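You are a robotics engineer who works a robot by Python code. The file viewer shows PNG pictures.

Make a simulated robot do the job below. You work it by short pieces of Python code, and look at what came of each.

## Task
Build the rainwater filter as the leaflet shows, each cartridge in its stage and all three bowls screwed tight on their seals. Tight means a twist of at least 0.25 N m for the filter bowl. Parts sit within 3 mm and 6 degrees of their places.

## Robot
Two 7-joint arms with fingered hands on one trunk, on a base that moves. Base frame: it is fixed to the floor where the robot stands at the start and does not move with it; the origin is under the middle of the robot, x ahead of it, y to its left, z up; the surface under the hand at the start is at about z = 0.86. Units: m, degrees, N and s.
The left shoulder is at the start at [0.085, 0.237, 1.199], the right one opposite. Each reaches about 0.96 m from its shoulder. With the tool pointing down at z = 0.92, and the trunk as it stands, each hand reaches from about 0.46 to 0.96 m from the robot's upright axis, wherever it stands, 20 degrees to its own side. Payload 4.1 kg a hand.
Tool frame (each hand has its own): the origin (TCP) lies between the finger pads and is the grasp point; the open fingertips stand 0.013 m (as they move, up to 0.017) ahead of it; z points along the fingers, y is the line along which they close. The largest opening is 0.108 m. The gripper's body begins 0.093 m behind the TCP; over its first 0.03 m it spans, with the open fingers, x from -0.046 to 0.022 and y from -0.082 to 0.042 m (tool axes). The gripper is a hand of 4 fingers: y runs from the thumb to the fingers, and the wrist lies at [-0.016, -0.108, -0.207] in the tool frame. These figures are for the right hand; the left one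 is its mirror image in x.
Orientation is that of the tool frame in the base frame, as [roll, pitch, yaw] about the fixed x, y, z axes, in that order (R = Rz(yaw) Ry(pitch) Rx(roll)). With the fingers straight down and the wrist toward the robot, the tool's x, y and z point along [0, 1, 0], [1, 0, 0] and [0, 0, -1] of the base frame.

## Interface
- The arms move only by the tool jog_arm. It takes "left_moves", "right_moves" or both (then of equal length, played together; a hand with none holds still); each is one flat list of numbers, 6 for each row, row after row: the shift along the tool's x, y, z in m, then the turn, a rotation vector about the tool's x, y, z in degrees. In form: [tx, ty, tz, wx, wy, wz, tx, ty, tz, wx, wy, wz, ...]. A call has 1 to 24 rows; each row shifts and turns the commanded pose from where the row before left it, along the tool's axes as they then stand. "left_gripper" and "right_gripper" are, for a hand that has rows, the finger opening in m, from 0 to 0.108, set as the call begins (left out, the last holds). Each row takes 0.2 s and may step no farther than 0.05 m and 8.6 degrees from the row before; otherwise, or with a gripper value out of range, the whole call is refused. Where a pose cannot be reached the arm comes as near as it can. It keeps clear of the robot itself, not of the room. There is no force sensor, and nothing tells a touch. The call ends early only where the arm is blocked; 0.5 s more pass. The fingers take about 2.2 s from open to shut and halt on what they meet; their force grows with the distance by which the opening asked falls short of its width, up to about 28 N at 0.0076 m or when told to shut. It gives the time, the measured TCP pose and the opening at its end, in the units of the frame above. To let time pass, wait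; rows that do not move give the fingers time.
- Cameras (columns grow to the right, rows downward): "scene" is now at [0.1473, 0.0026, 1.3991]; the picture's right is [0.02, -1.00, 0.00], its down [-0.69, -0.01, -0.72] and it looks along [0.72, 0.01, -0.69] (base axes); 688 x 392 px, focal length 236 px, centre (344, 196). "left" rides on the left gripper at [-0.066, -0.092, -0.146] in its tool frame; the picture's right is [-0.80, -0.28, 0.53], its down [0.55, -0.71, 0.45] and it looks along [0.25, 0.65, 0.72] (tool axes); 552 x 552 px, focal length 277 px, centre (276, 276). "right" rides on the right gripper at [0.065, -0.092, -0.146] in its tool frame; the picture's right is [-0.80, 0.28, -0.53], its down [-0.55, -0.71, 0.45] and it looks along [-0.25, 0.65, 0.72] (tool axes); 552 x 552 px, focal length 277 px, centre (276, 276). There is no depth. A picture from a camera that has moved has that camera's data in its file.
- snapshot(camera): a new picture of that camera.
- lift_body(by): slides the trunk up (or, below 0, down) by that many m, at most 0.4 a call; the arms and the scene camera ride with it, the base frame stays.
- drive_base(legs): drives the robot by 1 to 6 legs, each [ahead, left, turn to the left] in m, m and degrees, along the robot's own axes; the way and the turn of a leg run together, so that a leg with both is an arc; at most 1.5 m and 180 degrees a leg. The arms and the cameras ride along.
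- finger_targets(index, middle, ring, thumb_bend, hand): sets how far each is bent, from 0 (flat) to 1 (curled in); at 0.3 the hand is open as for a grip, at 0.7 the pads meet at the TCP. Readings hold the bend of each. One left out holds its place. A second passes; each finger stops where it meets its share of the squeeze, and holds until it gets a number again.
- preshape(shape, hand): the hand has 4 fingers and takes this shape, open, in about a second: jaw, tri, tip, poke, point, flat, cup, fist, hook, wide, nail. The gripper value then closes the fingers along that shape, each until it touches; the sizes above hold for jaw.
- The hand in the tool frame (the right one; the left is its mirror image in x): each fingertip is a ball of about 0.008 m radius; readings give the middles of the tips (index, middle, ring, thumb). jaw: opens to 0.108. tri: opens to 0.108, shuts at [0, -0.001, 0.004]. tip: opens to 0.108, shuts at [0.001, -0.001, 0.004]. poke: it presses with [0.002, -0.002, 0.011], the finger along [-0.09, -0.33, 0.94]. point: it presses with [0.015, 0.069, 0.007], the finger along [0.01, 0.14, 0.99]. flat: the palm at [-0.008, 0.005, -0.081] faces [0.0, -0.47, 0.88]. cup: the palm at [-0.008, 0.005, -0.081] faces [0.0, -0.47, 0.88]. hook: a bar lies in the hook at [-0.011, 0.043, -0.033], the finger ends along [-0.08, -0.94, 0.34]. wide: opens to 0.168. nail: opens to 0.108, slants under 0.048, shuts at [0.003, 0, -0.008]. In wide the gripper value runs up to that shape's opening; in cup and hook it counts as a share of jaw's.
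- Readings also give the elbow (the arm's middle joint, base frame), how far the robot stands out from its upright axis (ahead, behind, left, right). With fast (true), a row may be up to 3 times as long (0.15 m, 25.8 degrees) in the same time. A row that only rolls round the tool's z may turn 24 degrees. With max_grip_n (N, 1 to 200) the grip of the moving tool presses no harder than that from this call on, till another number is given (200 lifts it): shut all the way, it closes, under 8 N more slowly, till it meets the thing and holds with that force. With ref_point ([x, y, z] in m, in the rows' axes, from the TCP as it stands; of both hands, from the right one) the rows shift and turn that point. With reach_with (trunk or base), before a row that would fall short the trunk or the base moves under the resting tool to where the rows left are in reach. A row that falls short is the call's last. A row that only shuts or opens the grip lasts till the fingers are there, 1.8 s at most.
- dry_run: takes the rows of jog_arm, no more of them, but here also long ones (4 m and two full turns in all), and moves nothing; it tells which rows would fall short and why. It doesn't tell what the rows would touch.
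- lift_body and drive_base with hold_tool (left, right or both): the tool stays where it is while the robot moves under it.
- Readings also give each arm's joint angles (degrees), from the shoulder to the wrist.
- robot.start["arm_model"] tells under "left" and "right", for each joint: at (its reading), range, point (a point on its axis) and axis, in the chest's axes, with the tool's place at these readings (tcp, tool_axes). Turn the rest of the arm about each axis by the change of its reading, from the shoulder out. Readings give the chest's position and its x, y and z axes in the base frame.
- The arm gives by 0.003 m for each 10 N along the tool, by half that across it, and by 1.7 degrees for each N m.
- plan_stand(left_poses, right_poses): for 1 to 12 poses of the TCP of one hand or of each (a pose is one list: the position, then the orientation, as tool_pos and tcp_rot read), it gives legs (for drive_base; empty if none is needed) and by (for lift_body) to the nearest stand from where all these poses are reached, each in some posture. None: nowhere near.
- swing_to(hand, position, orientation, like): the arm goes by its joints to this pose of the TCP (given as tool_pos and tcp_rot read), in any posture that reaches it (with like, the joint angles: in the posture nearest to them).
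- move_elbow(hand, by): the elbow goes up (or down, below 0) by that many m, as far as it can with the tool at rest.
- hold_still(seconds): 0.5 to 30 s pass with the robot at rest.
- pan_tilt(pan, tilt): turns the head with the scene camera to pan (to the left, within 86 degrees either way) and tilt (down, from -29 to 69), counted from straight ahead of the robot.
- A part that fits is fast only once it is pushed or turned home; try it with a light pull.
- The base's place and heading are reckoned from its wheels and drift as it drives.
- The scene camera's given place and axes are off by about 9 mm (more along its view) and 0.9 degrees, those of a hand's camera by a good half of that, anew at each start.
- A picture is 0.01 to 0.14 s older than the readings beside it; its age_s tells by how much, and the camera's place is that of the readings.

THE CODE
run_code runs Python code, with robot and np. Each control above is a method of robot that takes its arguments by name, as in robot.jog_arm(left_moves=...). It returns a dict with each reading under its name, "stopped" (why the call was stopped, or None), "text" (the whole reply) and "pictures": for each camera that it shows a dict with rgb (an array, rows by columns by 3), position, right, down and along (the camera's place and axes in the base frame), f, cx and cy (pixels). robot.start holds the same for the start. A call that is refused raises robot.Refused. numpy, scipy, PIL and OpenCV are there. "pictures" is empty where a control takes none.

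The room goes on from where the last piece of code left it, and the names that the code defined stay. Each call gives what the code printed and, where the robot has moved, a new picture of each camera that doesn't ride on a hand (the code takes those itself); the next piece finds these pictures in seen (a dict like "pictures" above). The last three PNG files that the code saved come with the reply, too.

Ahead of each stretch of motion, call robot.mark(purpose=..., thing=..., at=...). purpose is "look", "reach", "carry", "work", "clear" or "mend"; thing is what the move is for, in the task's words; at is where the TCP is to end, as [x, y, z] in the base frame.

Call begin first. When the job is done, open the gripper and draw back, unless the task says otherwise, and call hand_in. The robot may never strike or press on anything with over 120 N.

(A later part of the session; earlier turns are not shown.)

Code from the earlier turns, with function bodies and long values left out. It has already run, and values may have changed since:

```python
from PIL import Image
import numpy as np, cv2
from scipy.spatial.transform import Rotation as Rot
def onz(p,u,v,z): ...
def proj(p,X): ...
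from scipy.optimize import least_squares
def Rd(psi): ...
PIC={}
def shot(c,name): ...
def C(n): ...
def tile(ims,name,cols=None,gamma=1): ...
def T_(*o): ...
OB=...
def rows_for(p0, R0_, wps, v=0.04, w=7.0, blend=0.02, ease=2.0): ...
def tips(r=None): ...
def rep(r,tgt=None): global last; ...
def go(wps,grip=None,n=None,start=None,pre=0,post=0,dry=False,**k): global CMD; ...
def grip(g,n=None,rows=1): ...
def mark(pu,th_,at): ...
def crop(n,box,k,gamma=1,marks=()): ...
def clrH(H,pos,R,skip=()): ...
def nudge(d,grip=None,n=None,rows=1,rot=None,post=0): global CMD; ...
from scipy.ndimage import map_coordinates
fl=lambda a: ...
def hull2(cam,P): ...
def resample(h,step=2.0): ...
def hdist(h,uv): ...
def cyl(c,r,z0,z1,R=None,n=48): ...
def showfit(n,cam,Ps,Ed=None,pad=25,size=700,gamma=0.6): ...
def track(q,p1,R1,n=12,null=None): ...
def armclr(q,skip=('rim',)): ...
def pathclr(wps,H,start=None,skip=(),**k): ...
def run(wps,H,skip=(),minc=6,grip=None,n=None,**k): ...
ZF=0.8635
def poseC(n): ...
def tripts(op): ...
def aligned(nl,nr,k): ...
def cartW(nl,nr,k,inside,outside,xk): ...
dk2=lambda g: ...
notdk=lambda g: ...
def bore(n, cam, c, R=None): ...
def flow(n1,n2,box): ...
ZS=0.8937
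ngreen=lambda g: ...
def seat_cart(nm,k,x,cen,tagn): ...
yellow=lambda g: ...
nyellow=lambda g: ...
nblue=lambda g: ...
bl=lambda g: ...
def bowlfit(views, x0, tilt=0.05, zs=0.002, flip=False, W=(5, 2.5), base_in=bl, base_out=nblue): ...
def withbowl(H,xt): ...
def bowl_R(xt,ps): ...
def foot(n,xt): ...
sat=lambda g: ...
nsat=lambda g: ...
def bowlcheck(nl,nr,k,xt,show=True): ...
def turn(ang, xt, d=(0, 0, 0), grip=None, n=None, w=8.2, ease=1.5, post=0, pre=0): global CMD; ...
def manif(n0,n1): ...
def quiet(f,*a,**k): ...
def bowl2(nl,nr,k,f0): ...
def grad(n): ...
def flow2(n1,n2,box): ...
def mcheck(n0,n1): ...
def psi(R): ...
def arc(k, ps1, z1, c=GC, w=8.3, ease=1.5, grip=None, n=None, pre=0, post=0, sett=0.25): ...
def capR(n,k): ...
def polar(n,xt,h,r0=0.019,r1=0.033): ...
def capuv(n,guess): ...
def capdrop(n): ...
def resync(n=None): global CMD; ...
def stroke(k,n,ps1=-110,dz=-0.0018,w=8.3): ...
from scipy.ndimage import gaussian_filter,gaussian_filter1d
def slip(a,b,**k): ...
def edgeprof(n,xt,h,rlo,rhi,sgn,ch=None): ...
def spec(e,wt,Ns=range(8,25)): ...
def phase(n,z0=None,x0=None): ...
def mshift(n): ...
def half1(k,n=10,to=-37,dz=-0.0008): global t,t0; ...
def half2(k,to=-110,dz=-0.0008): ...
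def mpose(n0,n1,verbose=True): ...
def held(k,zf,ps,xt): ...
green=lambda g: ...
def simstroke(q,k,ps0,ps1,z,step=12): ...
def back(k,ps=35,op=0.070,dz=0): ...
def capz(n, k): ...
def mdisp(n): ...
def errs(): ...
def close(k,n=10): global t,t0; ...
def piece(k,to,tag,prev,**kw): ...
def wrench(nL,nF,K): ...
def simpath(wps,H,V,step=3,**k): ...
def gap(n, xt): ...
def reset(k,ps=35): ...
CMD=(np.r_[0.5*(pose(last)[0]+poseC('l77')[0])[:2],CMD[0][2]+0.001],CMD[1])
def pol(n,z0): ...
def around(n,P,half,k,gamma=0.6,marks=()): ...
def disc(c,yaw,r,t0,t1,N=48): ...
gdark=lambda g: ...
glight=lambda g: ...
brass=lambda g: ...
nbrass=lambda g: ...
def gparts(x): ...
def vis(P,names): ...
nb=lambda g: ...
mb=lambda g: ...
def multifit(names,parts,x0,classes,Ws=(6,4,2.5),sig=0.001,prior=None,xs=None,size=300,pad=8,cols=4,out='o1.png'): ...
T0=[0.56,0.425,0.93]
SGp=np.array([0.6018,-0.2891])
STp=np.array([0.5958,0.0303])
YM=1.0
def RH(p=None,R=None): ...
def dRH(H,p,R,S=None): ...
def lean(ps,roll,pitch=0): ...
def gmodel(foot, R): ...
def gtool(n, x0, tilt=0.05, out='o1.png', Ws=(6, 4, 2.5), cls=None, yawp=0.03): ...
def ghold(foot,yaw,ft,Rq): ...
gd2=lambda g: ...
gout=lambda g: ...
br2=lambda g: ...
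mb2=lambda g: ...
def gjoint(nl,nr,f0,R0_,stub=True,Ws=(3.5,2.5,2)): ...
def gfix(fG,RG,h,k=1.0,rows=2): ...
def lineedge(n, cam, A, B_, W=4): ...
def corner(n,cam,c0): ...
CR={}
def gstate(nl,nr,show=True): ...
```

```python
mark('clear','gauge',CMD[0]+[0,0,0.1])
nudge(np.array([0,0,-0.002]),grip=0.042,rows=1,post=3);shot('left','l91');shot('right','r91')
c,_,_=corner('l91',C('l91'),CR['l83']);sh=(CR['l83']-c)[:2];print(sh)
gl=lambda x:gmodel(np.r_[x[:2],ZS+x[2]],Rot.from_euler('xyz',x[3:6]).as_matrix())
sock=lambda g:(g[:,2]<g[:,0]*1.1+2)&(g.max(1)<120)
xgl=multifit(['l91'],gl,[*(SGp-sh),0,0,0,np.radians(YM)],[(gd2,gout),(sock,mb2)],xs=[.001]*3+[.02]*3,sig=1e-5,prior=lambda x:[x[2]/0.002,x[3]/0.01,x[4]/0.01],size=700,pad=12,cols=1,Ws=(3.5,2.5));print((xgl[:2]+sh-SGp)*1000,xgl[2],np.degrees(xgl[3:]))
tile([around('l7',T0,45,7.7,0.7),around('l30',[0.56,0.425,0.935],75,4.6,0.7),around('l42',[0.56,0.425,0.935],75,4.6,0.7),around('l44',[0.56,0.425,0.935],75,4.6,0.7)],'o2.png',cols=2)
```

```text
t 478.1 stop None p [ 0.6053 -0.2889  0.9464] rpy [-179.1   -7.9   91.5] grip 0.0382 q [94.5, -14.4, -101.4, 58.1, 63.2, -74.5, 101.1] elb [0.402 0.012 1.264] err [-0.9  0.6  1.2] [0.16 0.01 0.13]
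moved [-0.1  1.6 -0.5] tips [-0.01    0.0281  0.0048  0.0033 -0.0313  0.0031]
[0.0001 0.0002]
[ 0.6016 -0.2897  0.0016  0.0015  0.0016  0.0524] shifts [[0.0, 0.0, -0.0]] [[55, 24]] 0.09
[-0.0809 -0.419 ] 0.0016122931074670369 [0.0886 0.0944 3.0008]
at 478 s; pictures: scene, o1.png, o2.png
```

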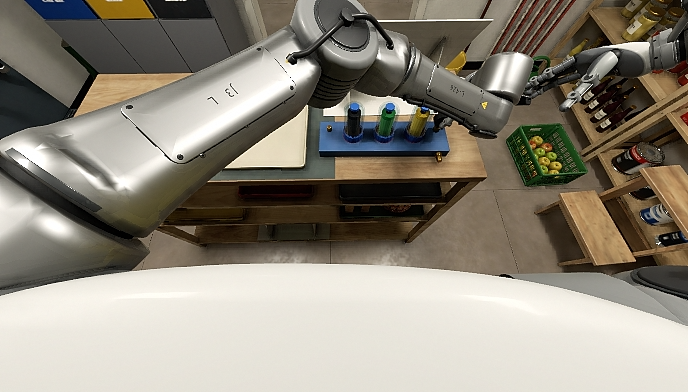

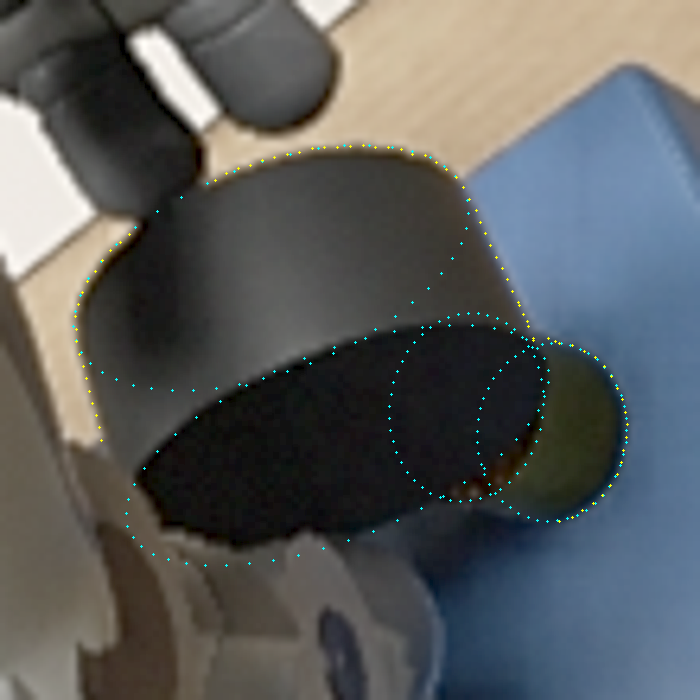

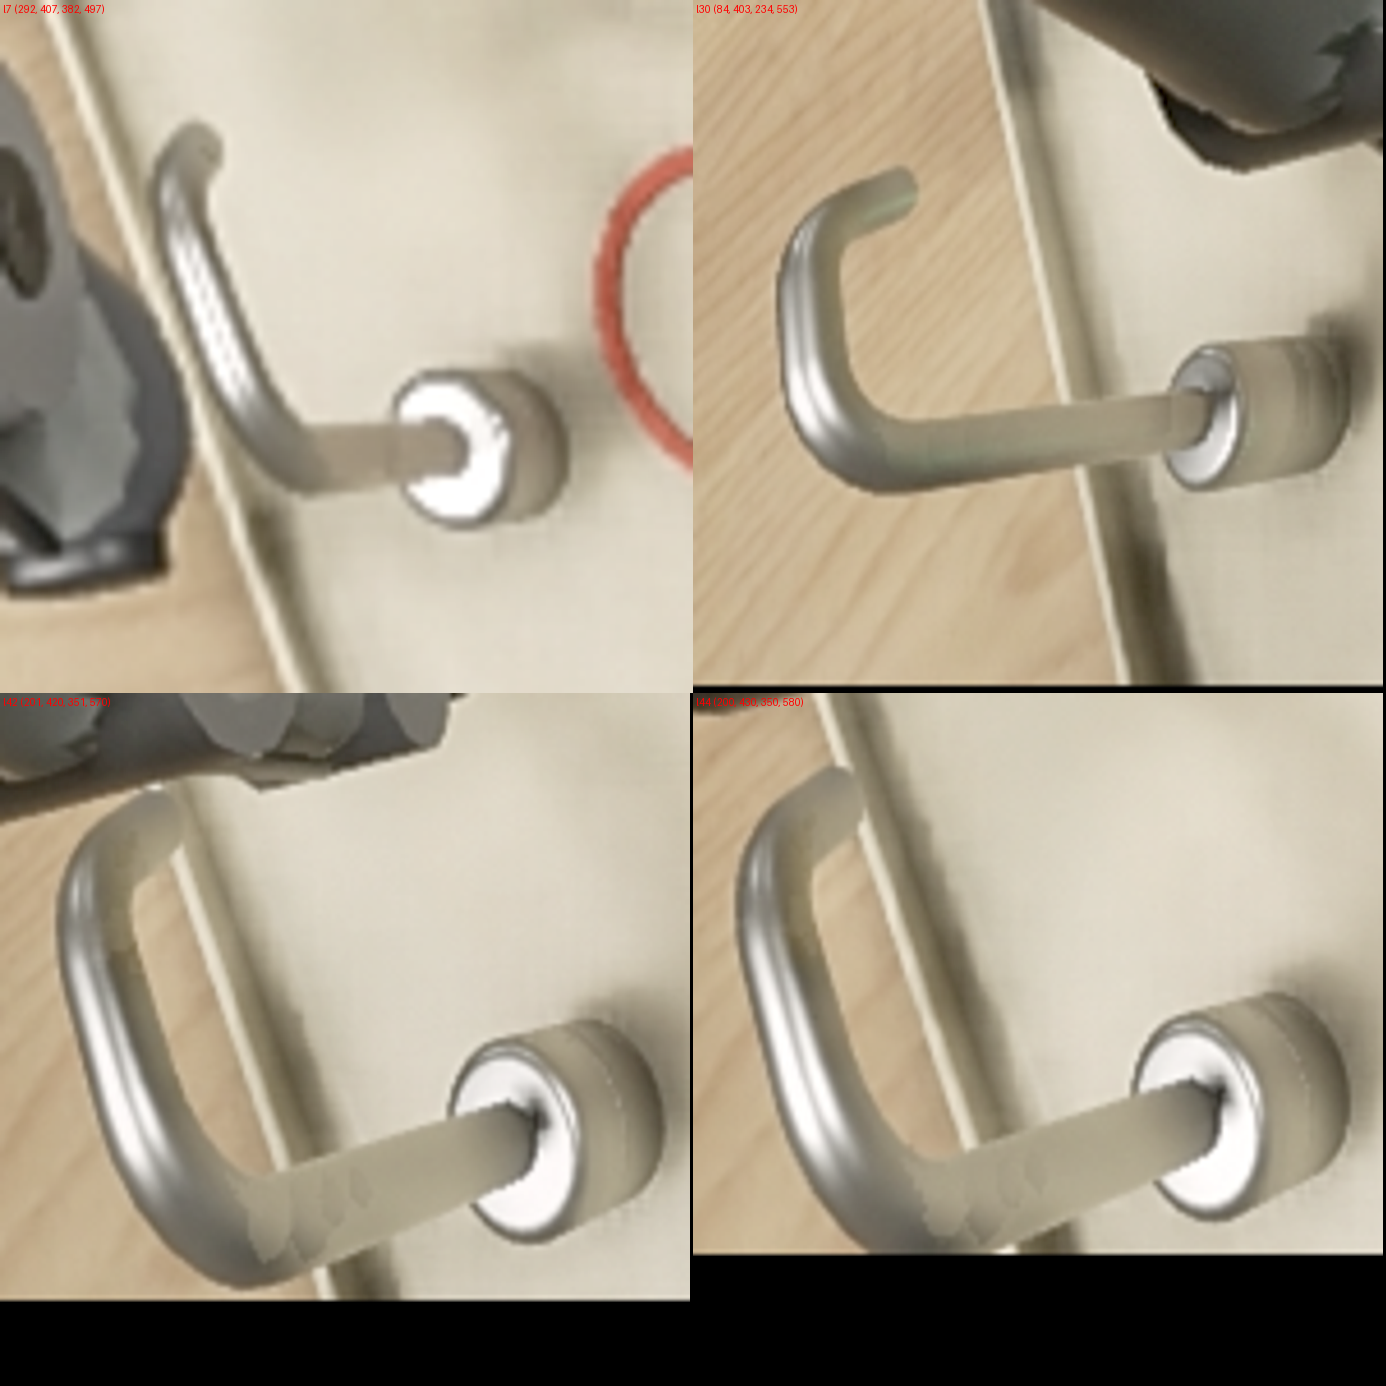

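```python
from scipy.interpolate import splprep,splev
OB['gaugeP']=(*SGp,0.0225,ZS+0.067)
MPt={'l7':(np.array([(200,148),(180,190),(190,250),(215,330),(255,410),(300,458),(380,455),(452,449)])/7.7+(292,407)),
'l30':((np.array([(905,190),(850,212),(815,260),(812,330),(825,410),(880,457),(1000,443),(1205,418)])-(693,0))/4.6+(84,403)),
'l42':((np.array([(165,820),(115,860),(95,930),(115,1030),(160,1160),(240,1232),(380,1190),(515,1140)])-(0,693))/4.6+(201,420))}
bt=T_([(n,*MPt[n][-1]) for n in MPt]) if False else None
def tri_(obs):
    A=np.zeros((3,3));b=np.zeros(3)
    for n,uv in obs:
        c=C(n);d=c['along']+c['right']*(uv[0]-c['cx'])/c['f']+c['down']*(uv[1]-c['cy'])/c['f'];d/=np.linalg.norm(d);M=np.eye(3)-np.outer(d,d);A+=M;b+=M@c['position']
    P=np.linalg.solve(A,b);return P,[np.round(proj(C(n),P[None])[0]-uv,1) for n,uv in obs]
bt,r_=tri_([(n,MPt[n][-1]) for n in MPt]);tp,r2=tri_([(n,MPt[n][0]) for n in MPt]);print(bt,r_,tp,r2,np.degrees(np.arctan2(*(tp-bt)[1::-1])))
hd=np.arctan2(*(tp-bt)[1::-1]);nrm=np.array([-np.sin(hd),np.cos(hd),0])
for n in MPt:
    c=C(n);L=[]
    for uv in MPt[n]:
        d=c['along']+c['right']*(uv[0]-c['cx'])/c['f']+c['down']*(uv[1]-c['cy'])/c['f'];P=c['position']+d*((bt-c['position'])@nrm)/(d@nrm);L.append((round(float((P-bt)@[np.cos(hd),np.sin(hd),0])*1000,1),round(float(P[2]-ZF)*1000,1)))
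    print(n,L)
```

```text
[0.5435 0.4251 0.898 ] [array([-0. ,  0.6]), array([-0.1, -0.1]), array([ 0.2, -1.1])] [0.5927 0.427  0.9584] [array([0.3, 0.3]), array([0.3, 0.1]), array([-0.9, -0.8])] 2.302173614892694
l7 [(49.6, 95.3), (41.9, 110.9), (32.3, 116.1), (20.3, 118.1), (8.9, 114.3), (1.8, 103.9), (1.0, 69.5), (0.6, 33.3)]
l30 [(49.4, 95.2), (44.7, 107.4), (35.5, 115.2), (23.1, 116.9), (9.9, 115.8), (1.5, 107.0), (0.9, 83.7), (-0.1, 34.4)]
l42 [(48.7, 94.2), (43.1, 108.1), (34.4, 116.2), (23.1, 117.8), (9.5, 116.5), (1.0, 106.6), (-0.1, 76.0), (-0.5, 35.5)]
at 478 s; pictures: none, as the robot has not moved
```

```python
CL=np.array([(0,30),(0,60),(0,85),(0.2,100),(2,108),(9.5,115.8),(22,117.8),(34.5,116),(43.3,108.6),(49.3,95)])/1000
tck,_=splprep(CL.T,s=2e-7,k=3);CLs=np.array(splev(np.linspace(0,1,70),tck)).T
def tapline(foot,R,cl=None): cl=CLs if cl is None else cl;return foot+np.c_[cl[:,0],np.zeros(len(cl)),cl[:,1]]@R.T
def tapS(foot,R): return np.vstack([np.c_[tapline(foot,R),np.full(70,0.005)],[[*(foot+R[:,2]*h),0.012] for h in (0.005,0.015,0.025)]])
TB=np.array([0.5435,0.4251]);RT=Rot.from_euler('z',2.3,degrees=True).as_matrix();S_=tapS(np.r_[TB,ZF],RT)
for k_ in [k_ for k_ in OB if k_.startswith('tap')]: OB.pop(k_)
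q0=np.array(last['left_joint angles'])
for roll in (-25,-30,-35,-40,-50):
    R=lean(2.3,roll);p=np.r_[TB,ZF+0.023]-R@np.array([0.001,-0.001,0.004]);q=track(track(q0,np.array([0.58,0.1,1.06]),Rd(0),30),p,R,30)
    pd=p+np.r_[STp-TB,ZS-ZF];qd=track(q,pd,R,30)
    print(roll,'to pipe',[dRH(tripts(op),p-R[:,2]*b,R,S_[:70]) for op,b in ((0.022,0),(0.046,0),(0.046,0.03),(0.046,0.06),(0.046,0.1))],clrH(tripts(0.046),p,R),'lowest',round(((p+tripts(0.046)[:,:3]@R.T)[:,2]-tripts(0.046)[:,3]).min()-ZF,4),q.round(),'| dest',clrH(tripts(0.046),pd,R),armclr(qd),qd.round())
print([ (k_,np.round(v,3)) for k_,v in OB.items() if k_ in('rimN0','rimN75','rimR0','rimR75')])
tile([crop('l7',(250,380,420,550),4,0.7,marks=[(tapline(np.r_[TB,ZF],RT),'red')]),crop('l30',(70,380,240,550),4,0.7,marks=[(tapline(np.r_[TB,ZF],RT),'red')])],'o1.png')
print([np.ravel(onz(C('l30'),*uv,0.882)).round(3) for uv in ((84+(1050-693)/4.6,403+350/4.6),(84+(1125-693)/4.6,403+680/4.6))])
```

```text
-25 to pipe [5, 11, 11, 13, 18] (41, 'rimN65') lowest 0.0081 [ 33.  87. -79. 101.  -5.   0. 120.] | dest (35, 'Cc') (91, 'Cc') [ 65.  48. -96. 115.  13. -52. 125.]
-30 to pipe [5, 16, 16, 18, 27] (41, 'rimN65') lowest 0.0076 [ 26.  85. -71.  98.  -3.   6. 119.] | dest (35, 'Cc') (100, 'Cc') [ 60.  49. -92. 115.  10. -48. 126.]
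-35 to pipe [6, 16, 19, 23, 35] (41, 'rimN65') lowest 0.0071 [ 22.  84. -66.  95.  -1.  11. 118.] | dest (34, 'Cc') (108, 'Cc') [ 54.  50. -88. 114.   7. -44. 126.]
-40 to pipe [6, 17, 19, 27, 42] (40, 'rimN65') lowest 0.0067 [ 19.  82. -63.  93.   2.  17. 117.] | dest (34, 'Cc') (117, 'Cc') [ 49.  50. -83. 112.   4. -39. 125.]
-50 to pipe [6, 17, 21, 35, 57] (39, 'rimN67') lowest 0.006 [ 16.  78. -59.  86.   6.  27. 117.] | dest (34, 'Cc') (133, 'Cc') [ 38.  48. -72. 109.   1. -29. 124.]
[('rimN0', array([0.471, 0.106, 0.003, 0.882])), ('rimR0', array([0.471, 0.106, 0.003, 0.882])), ('rimN75', array([0.458, 0.481, 0.003, 0.882])), ('rimR75', array([0.846, 0.119, 0.003, 0.882]))]
[array([0.59 , 0.479, 0.882]), array([0.522, 0.475, 0.882])]
at 478 s; pictures: o1.png
```

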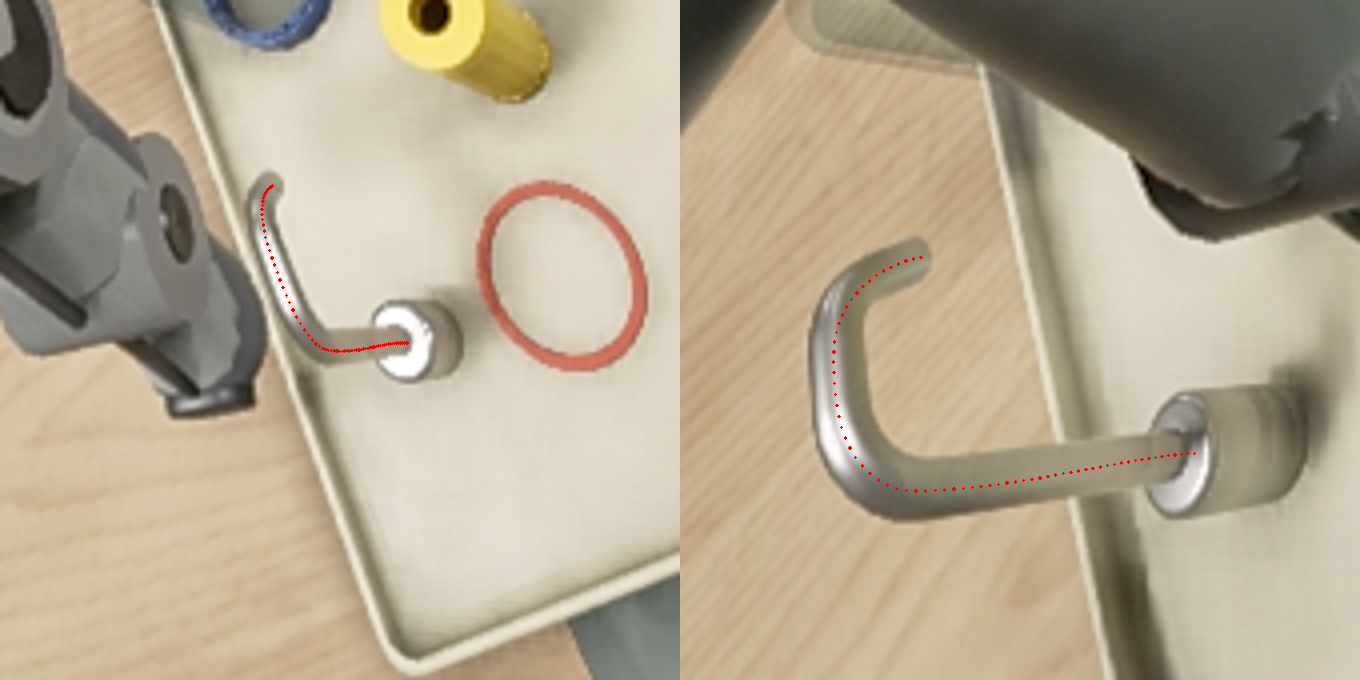

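```python
for i,x_ in enumerate(np.linspace(0.46,0.84,77)): OB['rimL%d'%i]=(x_,0.474+(x_-0.5)*0.035,0.003,0.882)
def mkline(k):
    P=np.array([(0,0.100),(k[0],0.108),(0.0095,k[1]),(0.022,k[2]),(0.0345,k[3]),(k[4],0.1086),(k[5],0.095)])
    tck,_=splprep(P.T,s=0,k=3);return np.vstack([np.c_[np.zeros(25),np.linspace(0.042,0.098,25)],np.array(splev(np.linspace(0,0.96,40),tck)).T])
def prof(n,a,nn,W):
    G=PIC[n]['rgb'].astype(np.float32);s=np.arange(-W,W+.01,0.25);tt=np.array([nn[1],-nn[0]]);g=0
    for o in (-0.7,0,0.7):
        uv=a+o*tt+s[:,None]*nn-0.5
        if uv.min()<0 or uv.max()>550: return None,None
        g=g+np.stack([map_coordinates(G[...,k],[uv[:,1],uv[:,0]],order=1) for k in range(3)],1)/3
    return s,np.linalg.norm(np.gradient(gaussian_filter1d(g,2,axis=0),axis=0),axis=1)*4
def best(n,a,nn,W,thr=5):
    s,e=prof(n,a,nn,W)
    if s is None: return None
    i=(e*np.exp(-0.5*(s/W)**2)).argmax()
    if e[i]<thr or i<2 or i>len(s)-3: return None
    w=np.maximum(e-0.6*e[i],0)*(abs(s-s[i])<1.3);return a+nn*(w@s/w.sum())
def tubeside(cam,L,r):
    t_=np.gradient(L,axis=0);v=L-cam['position'];m=np.cross(t_,v);m/=np.linalg.norm(m,axis=1)[:,None]
    return proj(cam,L+m*r),proj(cam,L-m*r)
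def tubeobs(n,cam,L,r,W):
    A,B_=tubeside(cam,L,r);c=proj(cam,L);tn=np.gradient(c,axis=0);tn/=np.linalg.norm(tn,axis=1)[:,None];out=[]
    for side,Q in enumerate((A,B_)):
        for i,q in enumerate(Q):
            nn=np.array([-tn[i,1],tn[i,0]]);e=best(n,q,nn,W)
            if e is not None: out.append((side,i,*e,*nn))
    return np.array(out).reshape(-1,6)
def tuberes(cam,L,r,O):
    Q=np.array(tubeside(cam,L,r));return ((Q[O[:,0].astype(int),O[:,1].astype(int)]-O[:,2:4])*O[:,4:6]).sum(1)
def hullobs(n,cam,P,W,thr=5):
    q,nn=resample(hull2(cam,P));return np.array([e for e in (best(n,a,b,W,thr) for a,b in zip(q,nn)) if e is not None]).reshape(-1,2)
TV=['l7','l30','l32','l42','l44','l31']
x=np.r_[TB,np.radians(2.3),0.002,0.1158,0.1178,0.116,0.0433,0.0493,0.0048,0.012,0.034,np.zeros(3*len(TV))]
cmf=lambda x,i:dict(C(TV[i]),position=C(TV[i])['position']+x[12+3*i:15+3*i])
Lf=lambda x:tapline(np.r_[x[:2],ZF],Rot.from_euler('z',x[2]).as_matrix(),mkline(x[3:9]));Bf=lambda x:cyl(x[:2],x[10],ZF,ZF+x[11])
for W in (3,2.5,2):
    O=[(tubeobs(n,cmf(x,i),Lf(x),x[9],W),hullobs(n,cmf(x,i),Bf(x),W)) for i,n in enumerate(TV)]
    def f(x):
        L=Lf(x);B_=Bf(x);r=[x[12:]/0.002]
        for i,(o,e) in enumerate(O):
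            c=cmf(x,i);r+=[tuberes(c,L,x[9],o)]+([hdist(hull2(c,B_),e)] if len(e) else [])
        return np.concatenate(r)
    s=least_squares(f,x,x_scale=np.r_[.001,.001,.02,np.full(len(x)-3,.001)],loss='cauchy',f_scale=0.5);x=s.x
print(x[:12].round(4),np.degrees(x[2]),(x[12:].reshape(-1,3)*1000).round(1).tolist(),np.median(abs(s.fun)));xtap=x[:12].copy();CLs=mkline(x[3:9]);RTU,RBA,HBA=x[9:12]
tile([showfit(n,cmf(x,i),[Lf(x),Bf(x)],np.vstack([O[i][0][:,2:4],O[i][1]]),pad=8,size=460,gamma=0.8) for i,n in enumerate(TV)],'o1.png',cols=3)
```

```text
[0.5446 0.4262 0.0357 0.0031 0.1139 0.1155 0.1149 0.0426 0.0468 0.0048 0.0124 0.0325] 2.044910626014644 [[-0.2, 0.2, 0.9], [0.1, -0.1, -0.5], [-0.0, -0.2, -0.3], [1.1, 0.1, -0.5], [0.1, 5.0, -7.2], [-1.2, -0.3, 0.6]] 0.2961932068724401
at 478 s; pictures: o1.png
```

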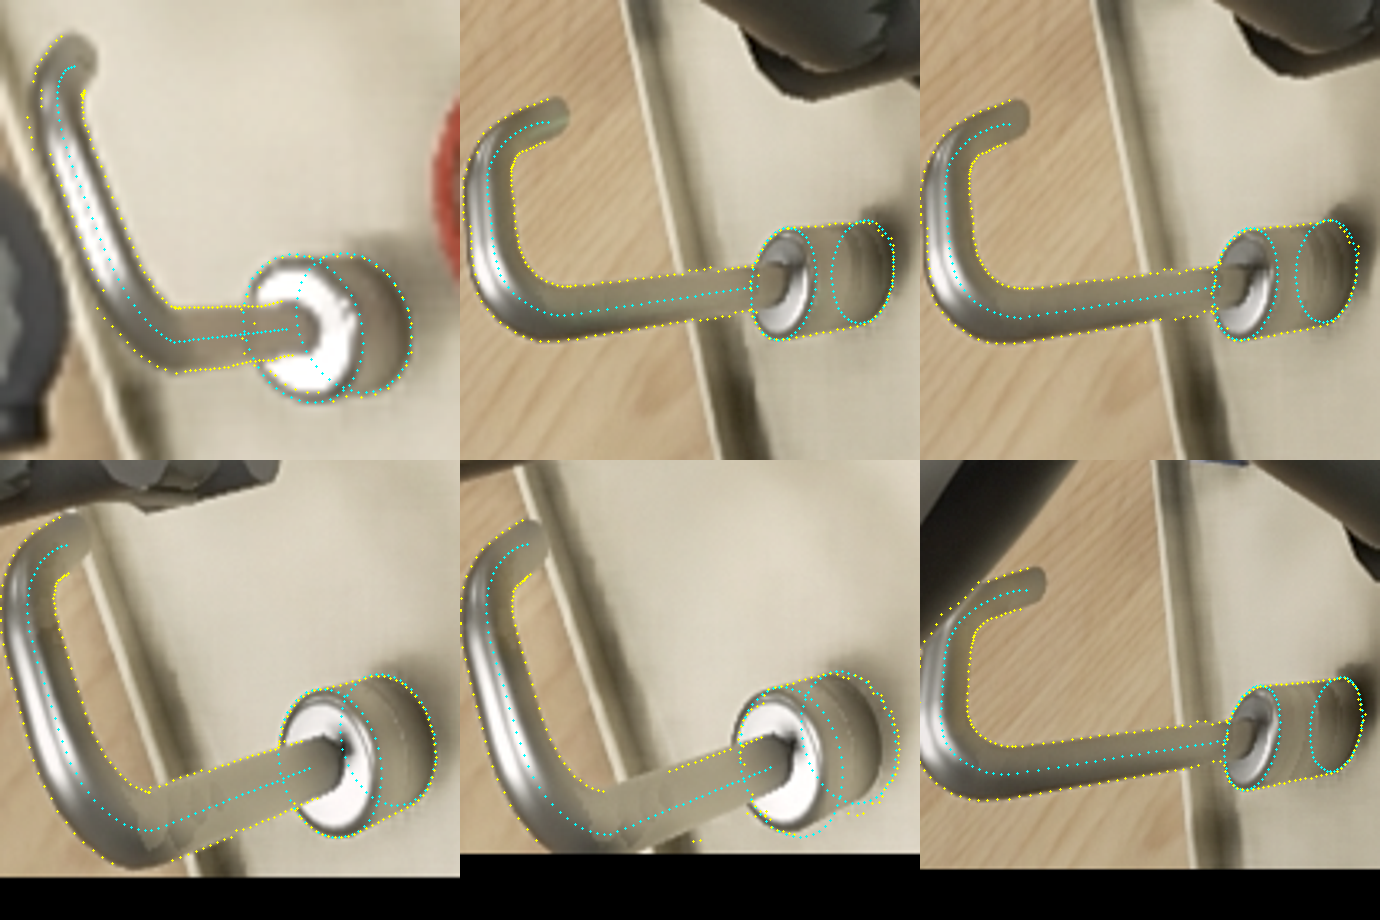

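```python
TV=['l7','l30','l32','l42','l31'];x=np.r_[xtap,np.zeros(3*len(TV))]
for W in (2.5,2):
    O=[(tubeobs(n,cmf(x,i),Lf(x),x[9],W),hullobs(n,cmf(x,i),Bf(x),W)) for i,n in enumerate(TV)]
    s=least_squares(f,x,x_scale=np.r_[.001,.001,.02,np.full(len(x)-3,.001)],loss='cauchy',f_scale=0.5);x=s.x
print(x[:12].round(4),np.degrees(x[2]),np.median(abs(s.fun)));xtap=x[:12].copy();CLs=mkline(x[3:9]);RTU,RBA,HBA=x[9:12]
def tapS(foot,R): L=tapline(foot,R);return np.vstack([np.c_[L,np.full(len(L),0.005)],[[*(foot+R[:,2]*h),0.0124] for h in (0.005,0.015,0.025)]])
TB=xtap[:2];RT=Rot.from_euler('z',xtap[2]).as_matrix();S_=tapS(np.r_[TB,ZF],RT)
Rt=lean(2,-35);TG=np.array([0.001,-0.001,0.004]);pg=np.r_[TB,ZF+0.0235]-Rt@TG;zt=Rt[:,2]
p0=CMD[0].copy()
wps=[(p0+[0,-0.004,0.108],CMD[1]),(np.array([0.59,-0.20,1.066]),lean(1,4)),(np.array([0.575,0.12,1.07]),lean(2,-12)),(np.array([0.552,0.44,1.045]),lean(2,-30)),(pg-zt*0.125,Rt),(pg-zt*0.05,Rt)]
V=[0.032,0.049,0.049,0.049,0.04,0.032];H=tripts(0.046)
simpath(wps,H,V,step=2);print(pathclr(wps,H,skip=('gaugeP',),v=V))
rows=rows_for(*CMD,wps,v=V);p,R_=CMD;m=[]
for r in rows:
    p=p+R_@r[:3];R_=R_@Rot.from_rotvec(r[3:],degrees=True).as_matrix();m.append(dRH(H,p,R_,S_))
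print(len(rows),m);print(robot.dry_run(left_moves=fl(rows_for(*CMD,wps,v=0.1,ease=0)))['text'])
```

```text
[0.5447 0.4265 0.0408 0.003  0.1139 0.1153 0.1149 0.0427 0.0473 0.0048 0.0124 0.0327] 2.335507482825652 0.27954686013866703
1 [ 0.606 -0.291  0.977] 1 [ 97. -13. -99.  59.  65. -76.  99.] (3, 'gaugeP') (87, 'A')
3 [ 0.606 -0.292  1.039] 1 [103. -10. -94.  63.  68. -80.  98.] (37, 'A') (146, 'A')
5 [ 0.593 -0.219  1.063] 1 [102.   6. -93.  89.  63. -82. 109.] (37, 'A') (161, 'A')
7 [ 0.586 -0.122  1.067] 1 [ 98.  23. -95. 109.  56. -80. 116.] (40, 'B') (165, 'B')
9 [ 0.582 -0.025  1.068] 2 [ 94.  39. -96. 124.  48. -76. 118.] (41, 'Cc') (165, 'leaf3')
11 [0.577 0.072 1.069] 2 [ 88.  56. -97. 132.  41. -69. 115.] (82, 'leaf0') (172, 'leaf0')
13 [0.571 0.169 1.066] 2 [ 82.  73. -98. 136.  35. -55. 109.] (122, 'white') (223, 'leaf0')
15 [0.565 0.265 1.059] 2 [ 75.  88. -99. 133.  34. -36. 101.] (116, 'white') (264, 'white')
17 [0.558 0.362 1.051] 2 [  75.   98. -104.  126.   44.  -16.   87.] (157, 'white') (305, 'white')
19 [0.55  0.451 1.034] 2 [  86.  101. -113.  114.  121.  -12.   14.] (134, 'rimL24') (361, 'white')
21 [0.544 0.491 0.983] 2 [ 61.  97. -90.  98. 159. -21. -26.] (83, 'rimL23') (379, 'white')
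23 [0.544 0.461 0.938] 2 [ 57.  93. -90.  99. 161. -15. -29.] (37, 'rimL23') (342, 'white')
24 [0.545 0.457 0.932] 2 [ 56.  92. -89.  99. 162. -14. -30.] (32, 'rimL23') (337, 'white')
rows 25 hand (19, 'A', array([ 0.606, -0.29 ,  0.949])) arm (66, 'A', array([ 0.606, -0.29 ,  0.953])) q [ 58.  92. -91.  99. 164. -14. -32.]
19
25 [683, 685, 689, 693, 669, 622, 573, 524, 475, 427, 379, 331, 285, 238, 192, 149, 112, 73, 46, 40, 39, 40, 26, 22, 22]
every row is in reach
left fingertips at the last pose, as now bent (base frame): [[0.673, -0.234, 0.936], [0.673, -0.25, 0.926], [0.709, -0.304, 0.971], [0.732, -0.246, 0.93]]
at 478 s; pictures: scene
```

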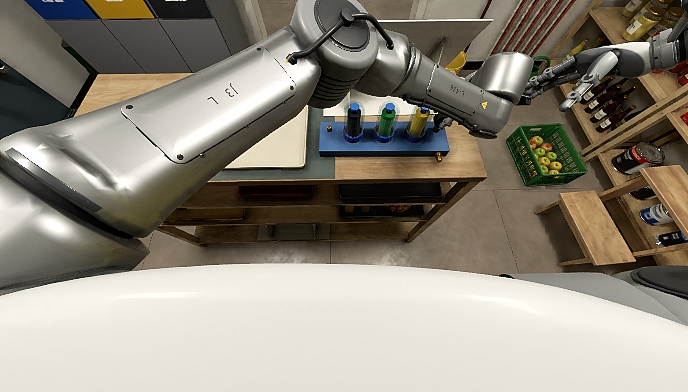

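```python
def plan(ps,roll):
    Rt=lean(ps,roll);pg=np.r_[TB,ZF+0.0235]-Rt@TG;zt=Rt[:,2];a1=pg-zt*0.12
    wps=[(p0+[0,-0.004,0.105],CMD[1]),(np.array([0.59,-0.20,1.064]),lean(3,4)),(np.array([0.57,0.12,1.068]),lean(0.6*ps,-10)),(np.r_[a1[0]+0.008,a1[1]-0.055,1.04],lean(ps,roll*0.85)),(a1,Rt),(pg-zt*0.05,Rt)]
    return wps,pg,Rt
for ps,roll in ((15,-35),(25,-35),(35,-35),(25,-28),(35,-28),(45,-30)):
    wps,pg,Rt=plan(ps,roll);rows=rows_for(*CMD,wps+[(pg,Rt)],v=V+[0.02]);p,R_=CMD;q=last['left_joint angles'];Q=[];m=[]
    for r in rows:
        p=p+R_@r[:3];R_=R_@Rot.from_rotvec(r[3:],degrees=True).as_matrix();q=track(q,p,R_,3);Q.append(q);m.append(dRH(H,p,R_,S_[:65]))
    Q=np.array(Q);Rd_=Rot.from_euler('z',YM-2.3,degrees=True).as_matrix()@Rt;pd=np.r_[STp,ZS+0.0235]-Rd_@TG;qd=track(track(q,pg+[0,0,0.1],Rt,10),pd+[0,0,0.06],Rd_,30);qd=track(qd,pd,Rd_,10)
    print(ps,roll,'end',q.round(),'j5 range',Q[:,4].min().round(),Q[:,4].max().round(),'j6 max',Q[:,5].max().round(),'j2 max',Q[:,1].max().round(),'j4 max',Q[:,3].max().round(),'pipe',min(m),clrH(H,pg,Rt),'| dest',qd.round(),clrH(H,pd,Rd_),armclr(qd))
```

```text
15 -35 end [ 12.  83. -55. 102.  -5.  -3. 127.] j5 range -5.0 68.0 j6 max 6.0 j2 max 104.0 j4 max 138.0 pipe 18 (17, 'rimL22') | dest [ 50.  46. -83. 116.   4. -58. 130.] (29, 'Cc') (100, 'Cc')
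25 -35 end [ 29.  87. -76.  99. -50. -11. 186.] j5 range -55.0 68.0 j6 max 3.0 j2 max 106.0 j4 max 140.0 pipe 18 (14, 'rimL21') | dest [  70.   44. -108.  117.    3.  -66.  161.] (23, 'Cc') (92, 'Cc')
35 -35 end [  46.   88. -101.  106.  -36.  -27.  184.] j5 range -42.0 68.0 j6 max -17.0 j2 max 107.0 j4 max 142.0 pipe 18 (11, 'rimL20') | dest [  70.   41. -107.  118.    7.  -77.  167.] (19, 'Cc') (83, 'Cc')
25 -28 end [ 41.  89. -92. 106. -25. -19. 160.] j5 range -25.0 68.0 j6 max -12.0 j2 max 105.0 j4 max 140.0 pipe 17 (16, 'rimL21') | dest [  70.   43. -104.  118.   12.  -71.  151.] (24, 'Cc') (80, 'Cc')
35 -28 end [  49.   88. -102.  112.  -18.  -32.  164.] j5 range -18.0 68.0 j6 max -25.0 j2 max 105.0 j4 max 142.0 pipe 17 (12, 'rimL21') | dest [  70.   39. -104.  118.   16.  -81.  159.] (19, 'Cc') (71, 'Cc')
45 -30 end [  51.   86. -106.  115.  -14.  -43.  169.] j5 range -14.0 68.0 j6 max -37.0 j2 max 105.0 j4 max 144.0 pipe 18 (9, 'rimL20') | dest [  70.   36. -103.  118.   19.  -89.  168.] (14, 'Cc') (65, 'Cc')
at 478 s; pictures: none, as the robot has not moved
```

```python
wps,pg,Rt=plan(28,-27);V=[0.035,0.049,0.049,0.049,0.042,0.034]
rows=rows_for(*CMD,wps,v=V);print(len(rows),np.linalg.norm(rows[:,:3],axis=1).max())
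p,R_=CMD;m=[]
for r in rows:
    p=p+R_@r[:3];R_=R_@Rot.from_rotvec(r[3:],degrees=True).as_matrix();m.append(dRH(H,p,R_,S_))
print(m[-9:]);assert len(rows)<=24 and min(m)>14
mark('reach','tap',pg)
run(wps,H,skip=('gaugeP',),v=V,grip=0.046);shot('left','l92');shot('right','r92');shot('scene','s92')
def tapfit(n,cam,foot0,R0_,pri=(0.003,0.003,0.002,0.01,0.01,0.1),Ws=(5,3,2),size=700,use=None,base=True,label=''):
    x=np.zeros(6);Rf=lambda x:Rot.from_rotvec(x[3:]).as_matrix()@R0_
    Lx=lambda x:tapline(foot0+x[:3],Rf(x));Bx=lambda x:cyl(foot0+x[:3],RBA,0,HBA,Rf(x))
    for W in Ws:
        o=tubeobs(n,cam,Lx(x),RTU,W);e=hullobs(n,cam,Bx(x),W) if base else np.zeros((0,2))
        if use is not None: o=o[use(o[:,2:4])];e=e[use(e)] if len(e) else e
        s=least_squares(lambda x:np.concatenate([tuberes(cam,Lx(x),RTU,o)]+([hdist(hull2(cam,Bx(x)),e)] if len(e) else [])+[0.5*x/pri]),x,x_scale=[.001]*3+[.02]*3,loss='cauchy',f_scale=0.5);x=s.x
    sd=np.sqrt(np.diag(np.linalg.inv(s.jac.T@s.jac)))*0.4
    print(label,n,'foot',(foot0+x[:3]).round(4),'turn',np.degrees(x[3:]).round(1),len(o),len(e),np.median(abs(s.fun)).round(2),'sd',(sd[:3]*1000).round(1),np.degrees(sd[3:]).round(1))
    return foot0+x[:3],Rf(x),showfit(n,cam,[Lx(x),Bx(x)],np.vstack([o[:,2:4],e]),pad=14,size=size,gamma=0.8)
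fT,RTn,im=tapfit('l92',C('l92'),np.r_[TB,ZF],RT,Ws=(7,5,3,2));tile([im,Image.fromarray(PIC['l92']['rgb']).resize((700,700))],'o1.png');crop('r92',(0,220,280,400),4,0.7).save('o2.png')
```

```text
24 0.047875671179590226
[138, 95, 57, 37, 32, 35, 28, 22, 20]
rows 24 hand (19, 'A', array([ 0.606, -0.29 ,  0.949])) arm (67, 'A', array([ 0.606, -0.29 ,  0.954])) q [ 48.  95. -98. 113. -18. -21. 157.]
t 484.1 stop None p [0.5309 0.4459 0.9371] rpy [179.9  26.6 117.9] grip 0.045 q [47.3, 95.5, -97.5, 113.7, -18.2, -22.1, 156.7] elb [0.16  0.613 1.336] err [-3.6 -1.9  1.5] [ 0.4   0.11 -0.05]
 l92 foot [0.5455 0.4258 0.8639] turn [-0.1  0.1 -0.2] 130 62 0.12 sd [0.2 0.1 0.4] [0.1 0.3 0.1]
at 484 s; pictures: scene, o1.png, o2.png
```

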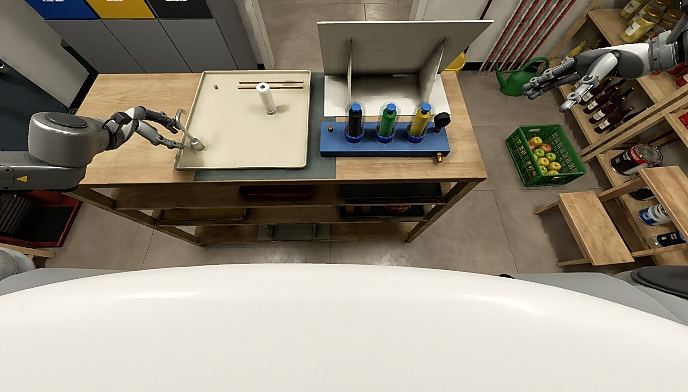

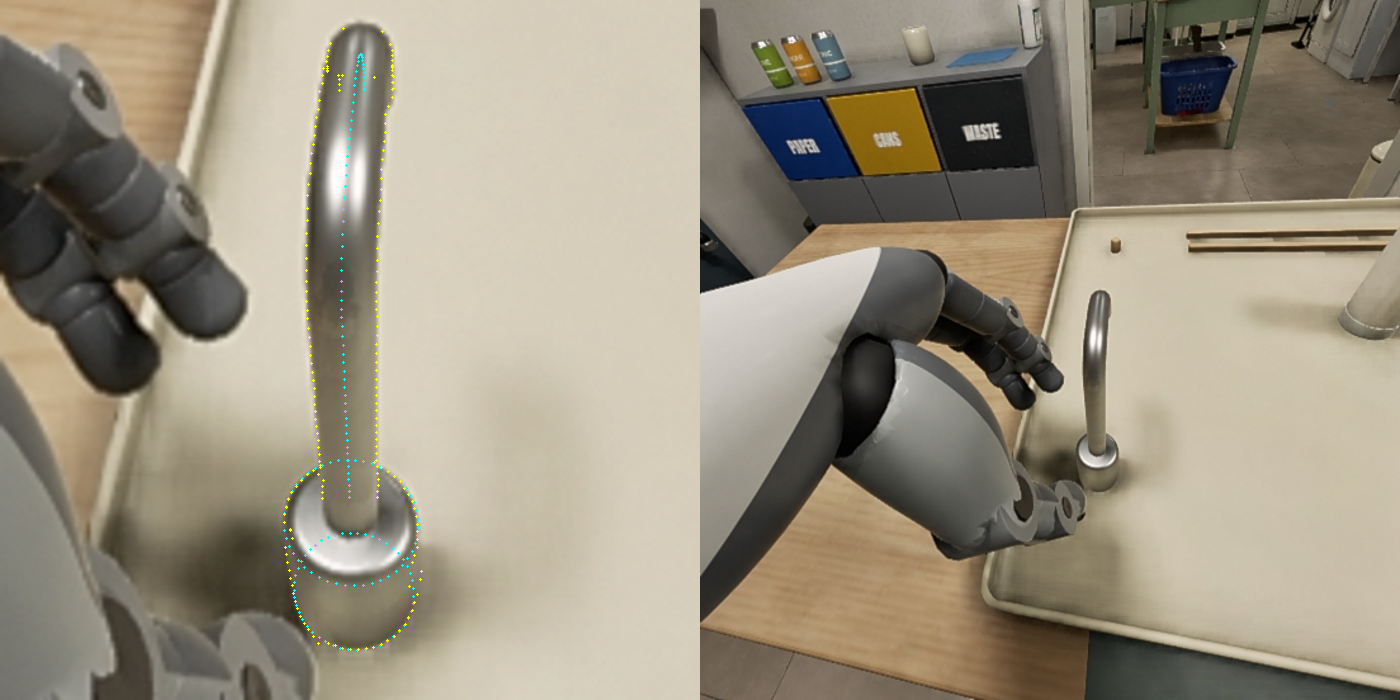

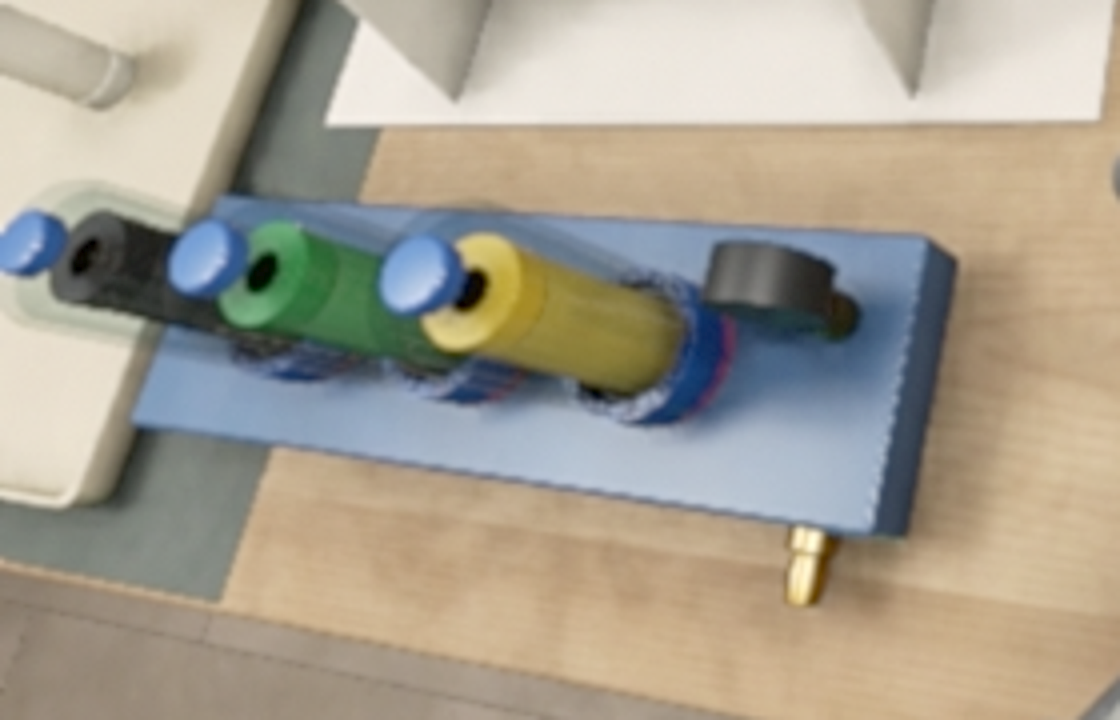

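```python
pc,Rc=poseC('l92');want=fT+[0,0,0.0235]-Rt@TG;tg=CMD[0]+(want-pc);print(want,pc,tg)
print(dRH(H,want,Rt,tapS(fT,RTn)[:65]),clrH(H,want,Rt))
go([(tg,Rt)],start=CMD,v=0.017);shot('left','l93')
pc,Rc=poseC('l93');f2,R2,im=tapfit('l93',C('l93'),fT,RTn,Ws=(7,5,3,2));print('grip point in tool',Rc.T@(f2+[0,0,0.0235]-pc),tips())
tile([im,around('l93',[0.79,0.436,0.87],40,8.7,0.8)],'o1.png')
```

```text
[0.546  0.427  0.8914] [0.5319 0.4469 0.936 ] [0.5486 0.428  0.891 ]
17 (16, 'rimL22')
t 485.3 stop None p [0.5459 0.4271 0.8937] rpy [179.9  26.6 117.9] grip 0.045 q [39.2, 88.0, -89.9, 110.0, -16.0, -25.6, 152.5] elb [0.18  0.608 1.288] err [-2.7 -0.9  2.7] [ 0.4   0.11 -0.05]
 l93 foot [0.545  0.4273 0.8636] turn [ 0.1 -0.2  0.2] 129 75 0.26 sd [0.1 0.1 0.2] [0.1 0.2 0.1]
grip point in tool [ 0.0015 -0.0017  0.004 ] [[-0.009   0.0297  0.0053]
 [ 0.0096  0.0317  0.0056]
 [ 0.0274 -0.008  -0.0601]
 [ 0.0033 -0.0313  0.0031]]
at 485 s; pictures: scene, o1.png
```

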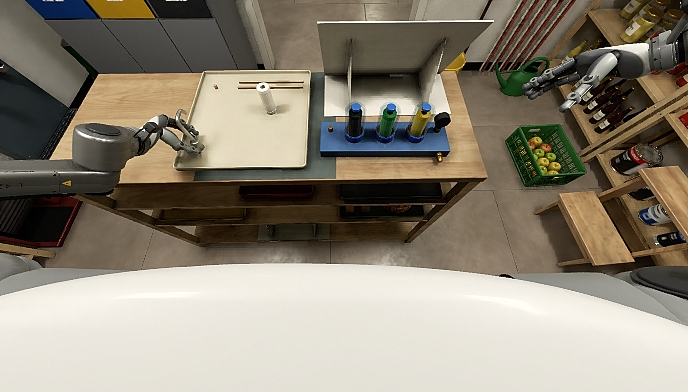

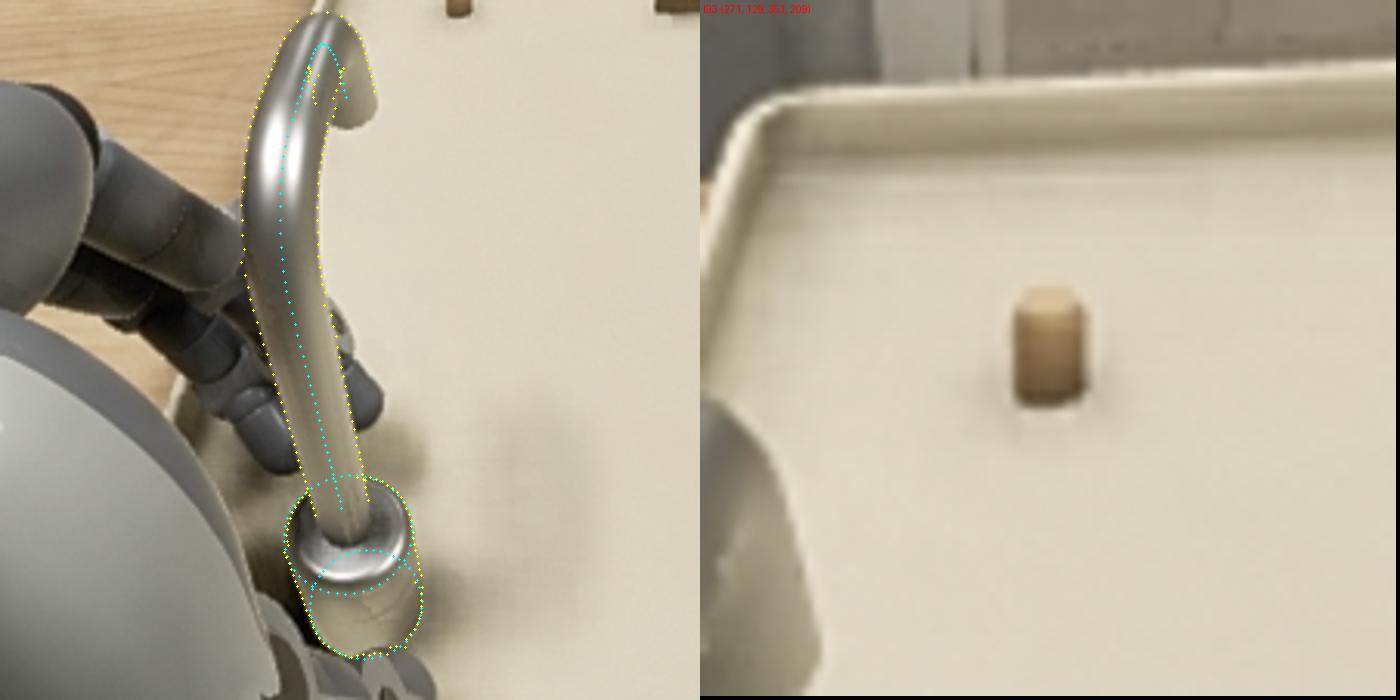

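```python
grip(0.0,n=7);shot('left','l94')
pc,Rc=poseC('l94');f3,R3,im=tapfit('l94',C('l94'),pc+poseC('l93')[1].T@(f2-poseC('l93')[0])@Rc.T,R2,pri=(0.003,0.003,0.002,0.05,0.05,0.1),Ws=(7,5,3,2));print('grip point in tool',Rc.T@(f3+R3[:,2]*0.0235-pc))
tile([im,crop('l94',(240,270,380,410),5,0.7)],'o1.png')
```

```text
t 487.2 stop None p [0.5459 0.427  0.8938] rpy [179.9  26.6 117.9] grip 0.0182 q [39.3, 88.1, -89.9, 110.0, -16.0, -25.7, 152.6] elb [0.18  0.608 1.288] err [-2.7 -1.   2.8] [ 0.4   0.11 -0.05]
[[-0.0106  0.0123  0.0038]
 [ 0.0102  0.0145  0.0037]
 [ 0.0269 -0.0086 -0.0656]
 [ 0.0009 -0.0211  0.0028]] [0.66, 0.65, 0.98, 0.6]
 l94 foot [0.5434 0.427  0.8638] turn [-1.   1.3 -0.1] 126 70 0.3 sd [0.2 0.1 0.2] [0.1 0.2 0.1]
grip point in tool [ 0.0019 -0.0027  0.0035]
at 487 s; pictures: scene, o1.png
```

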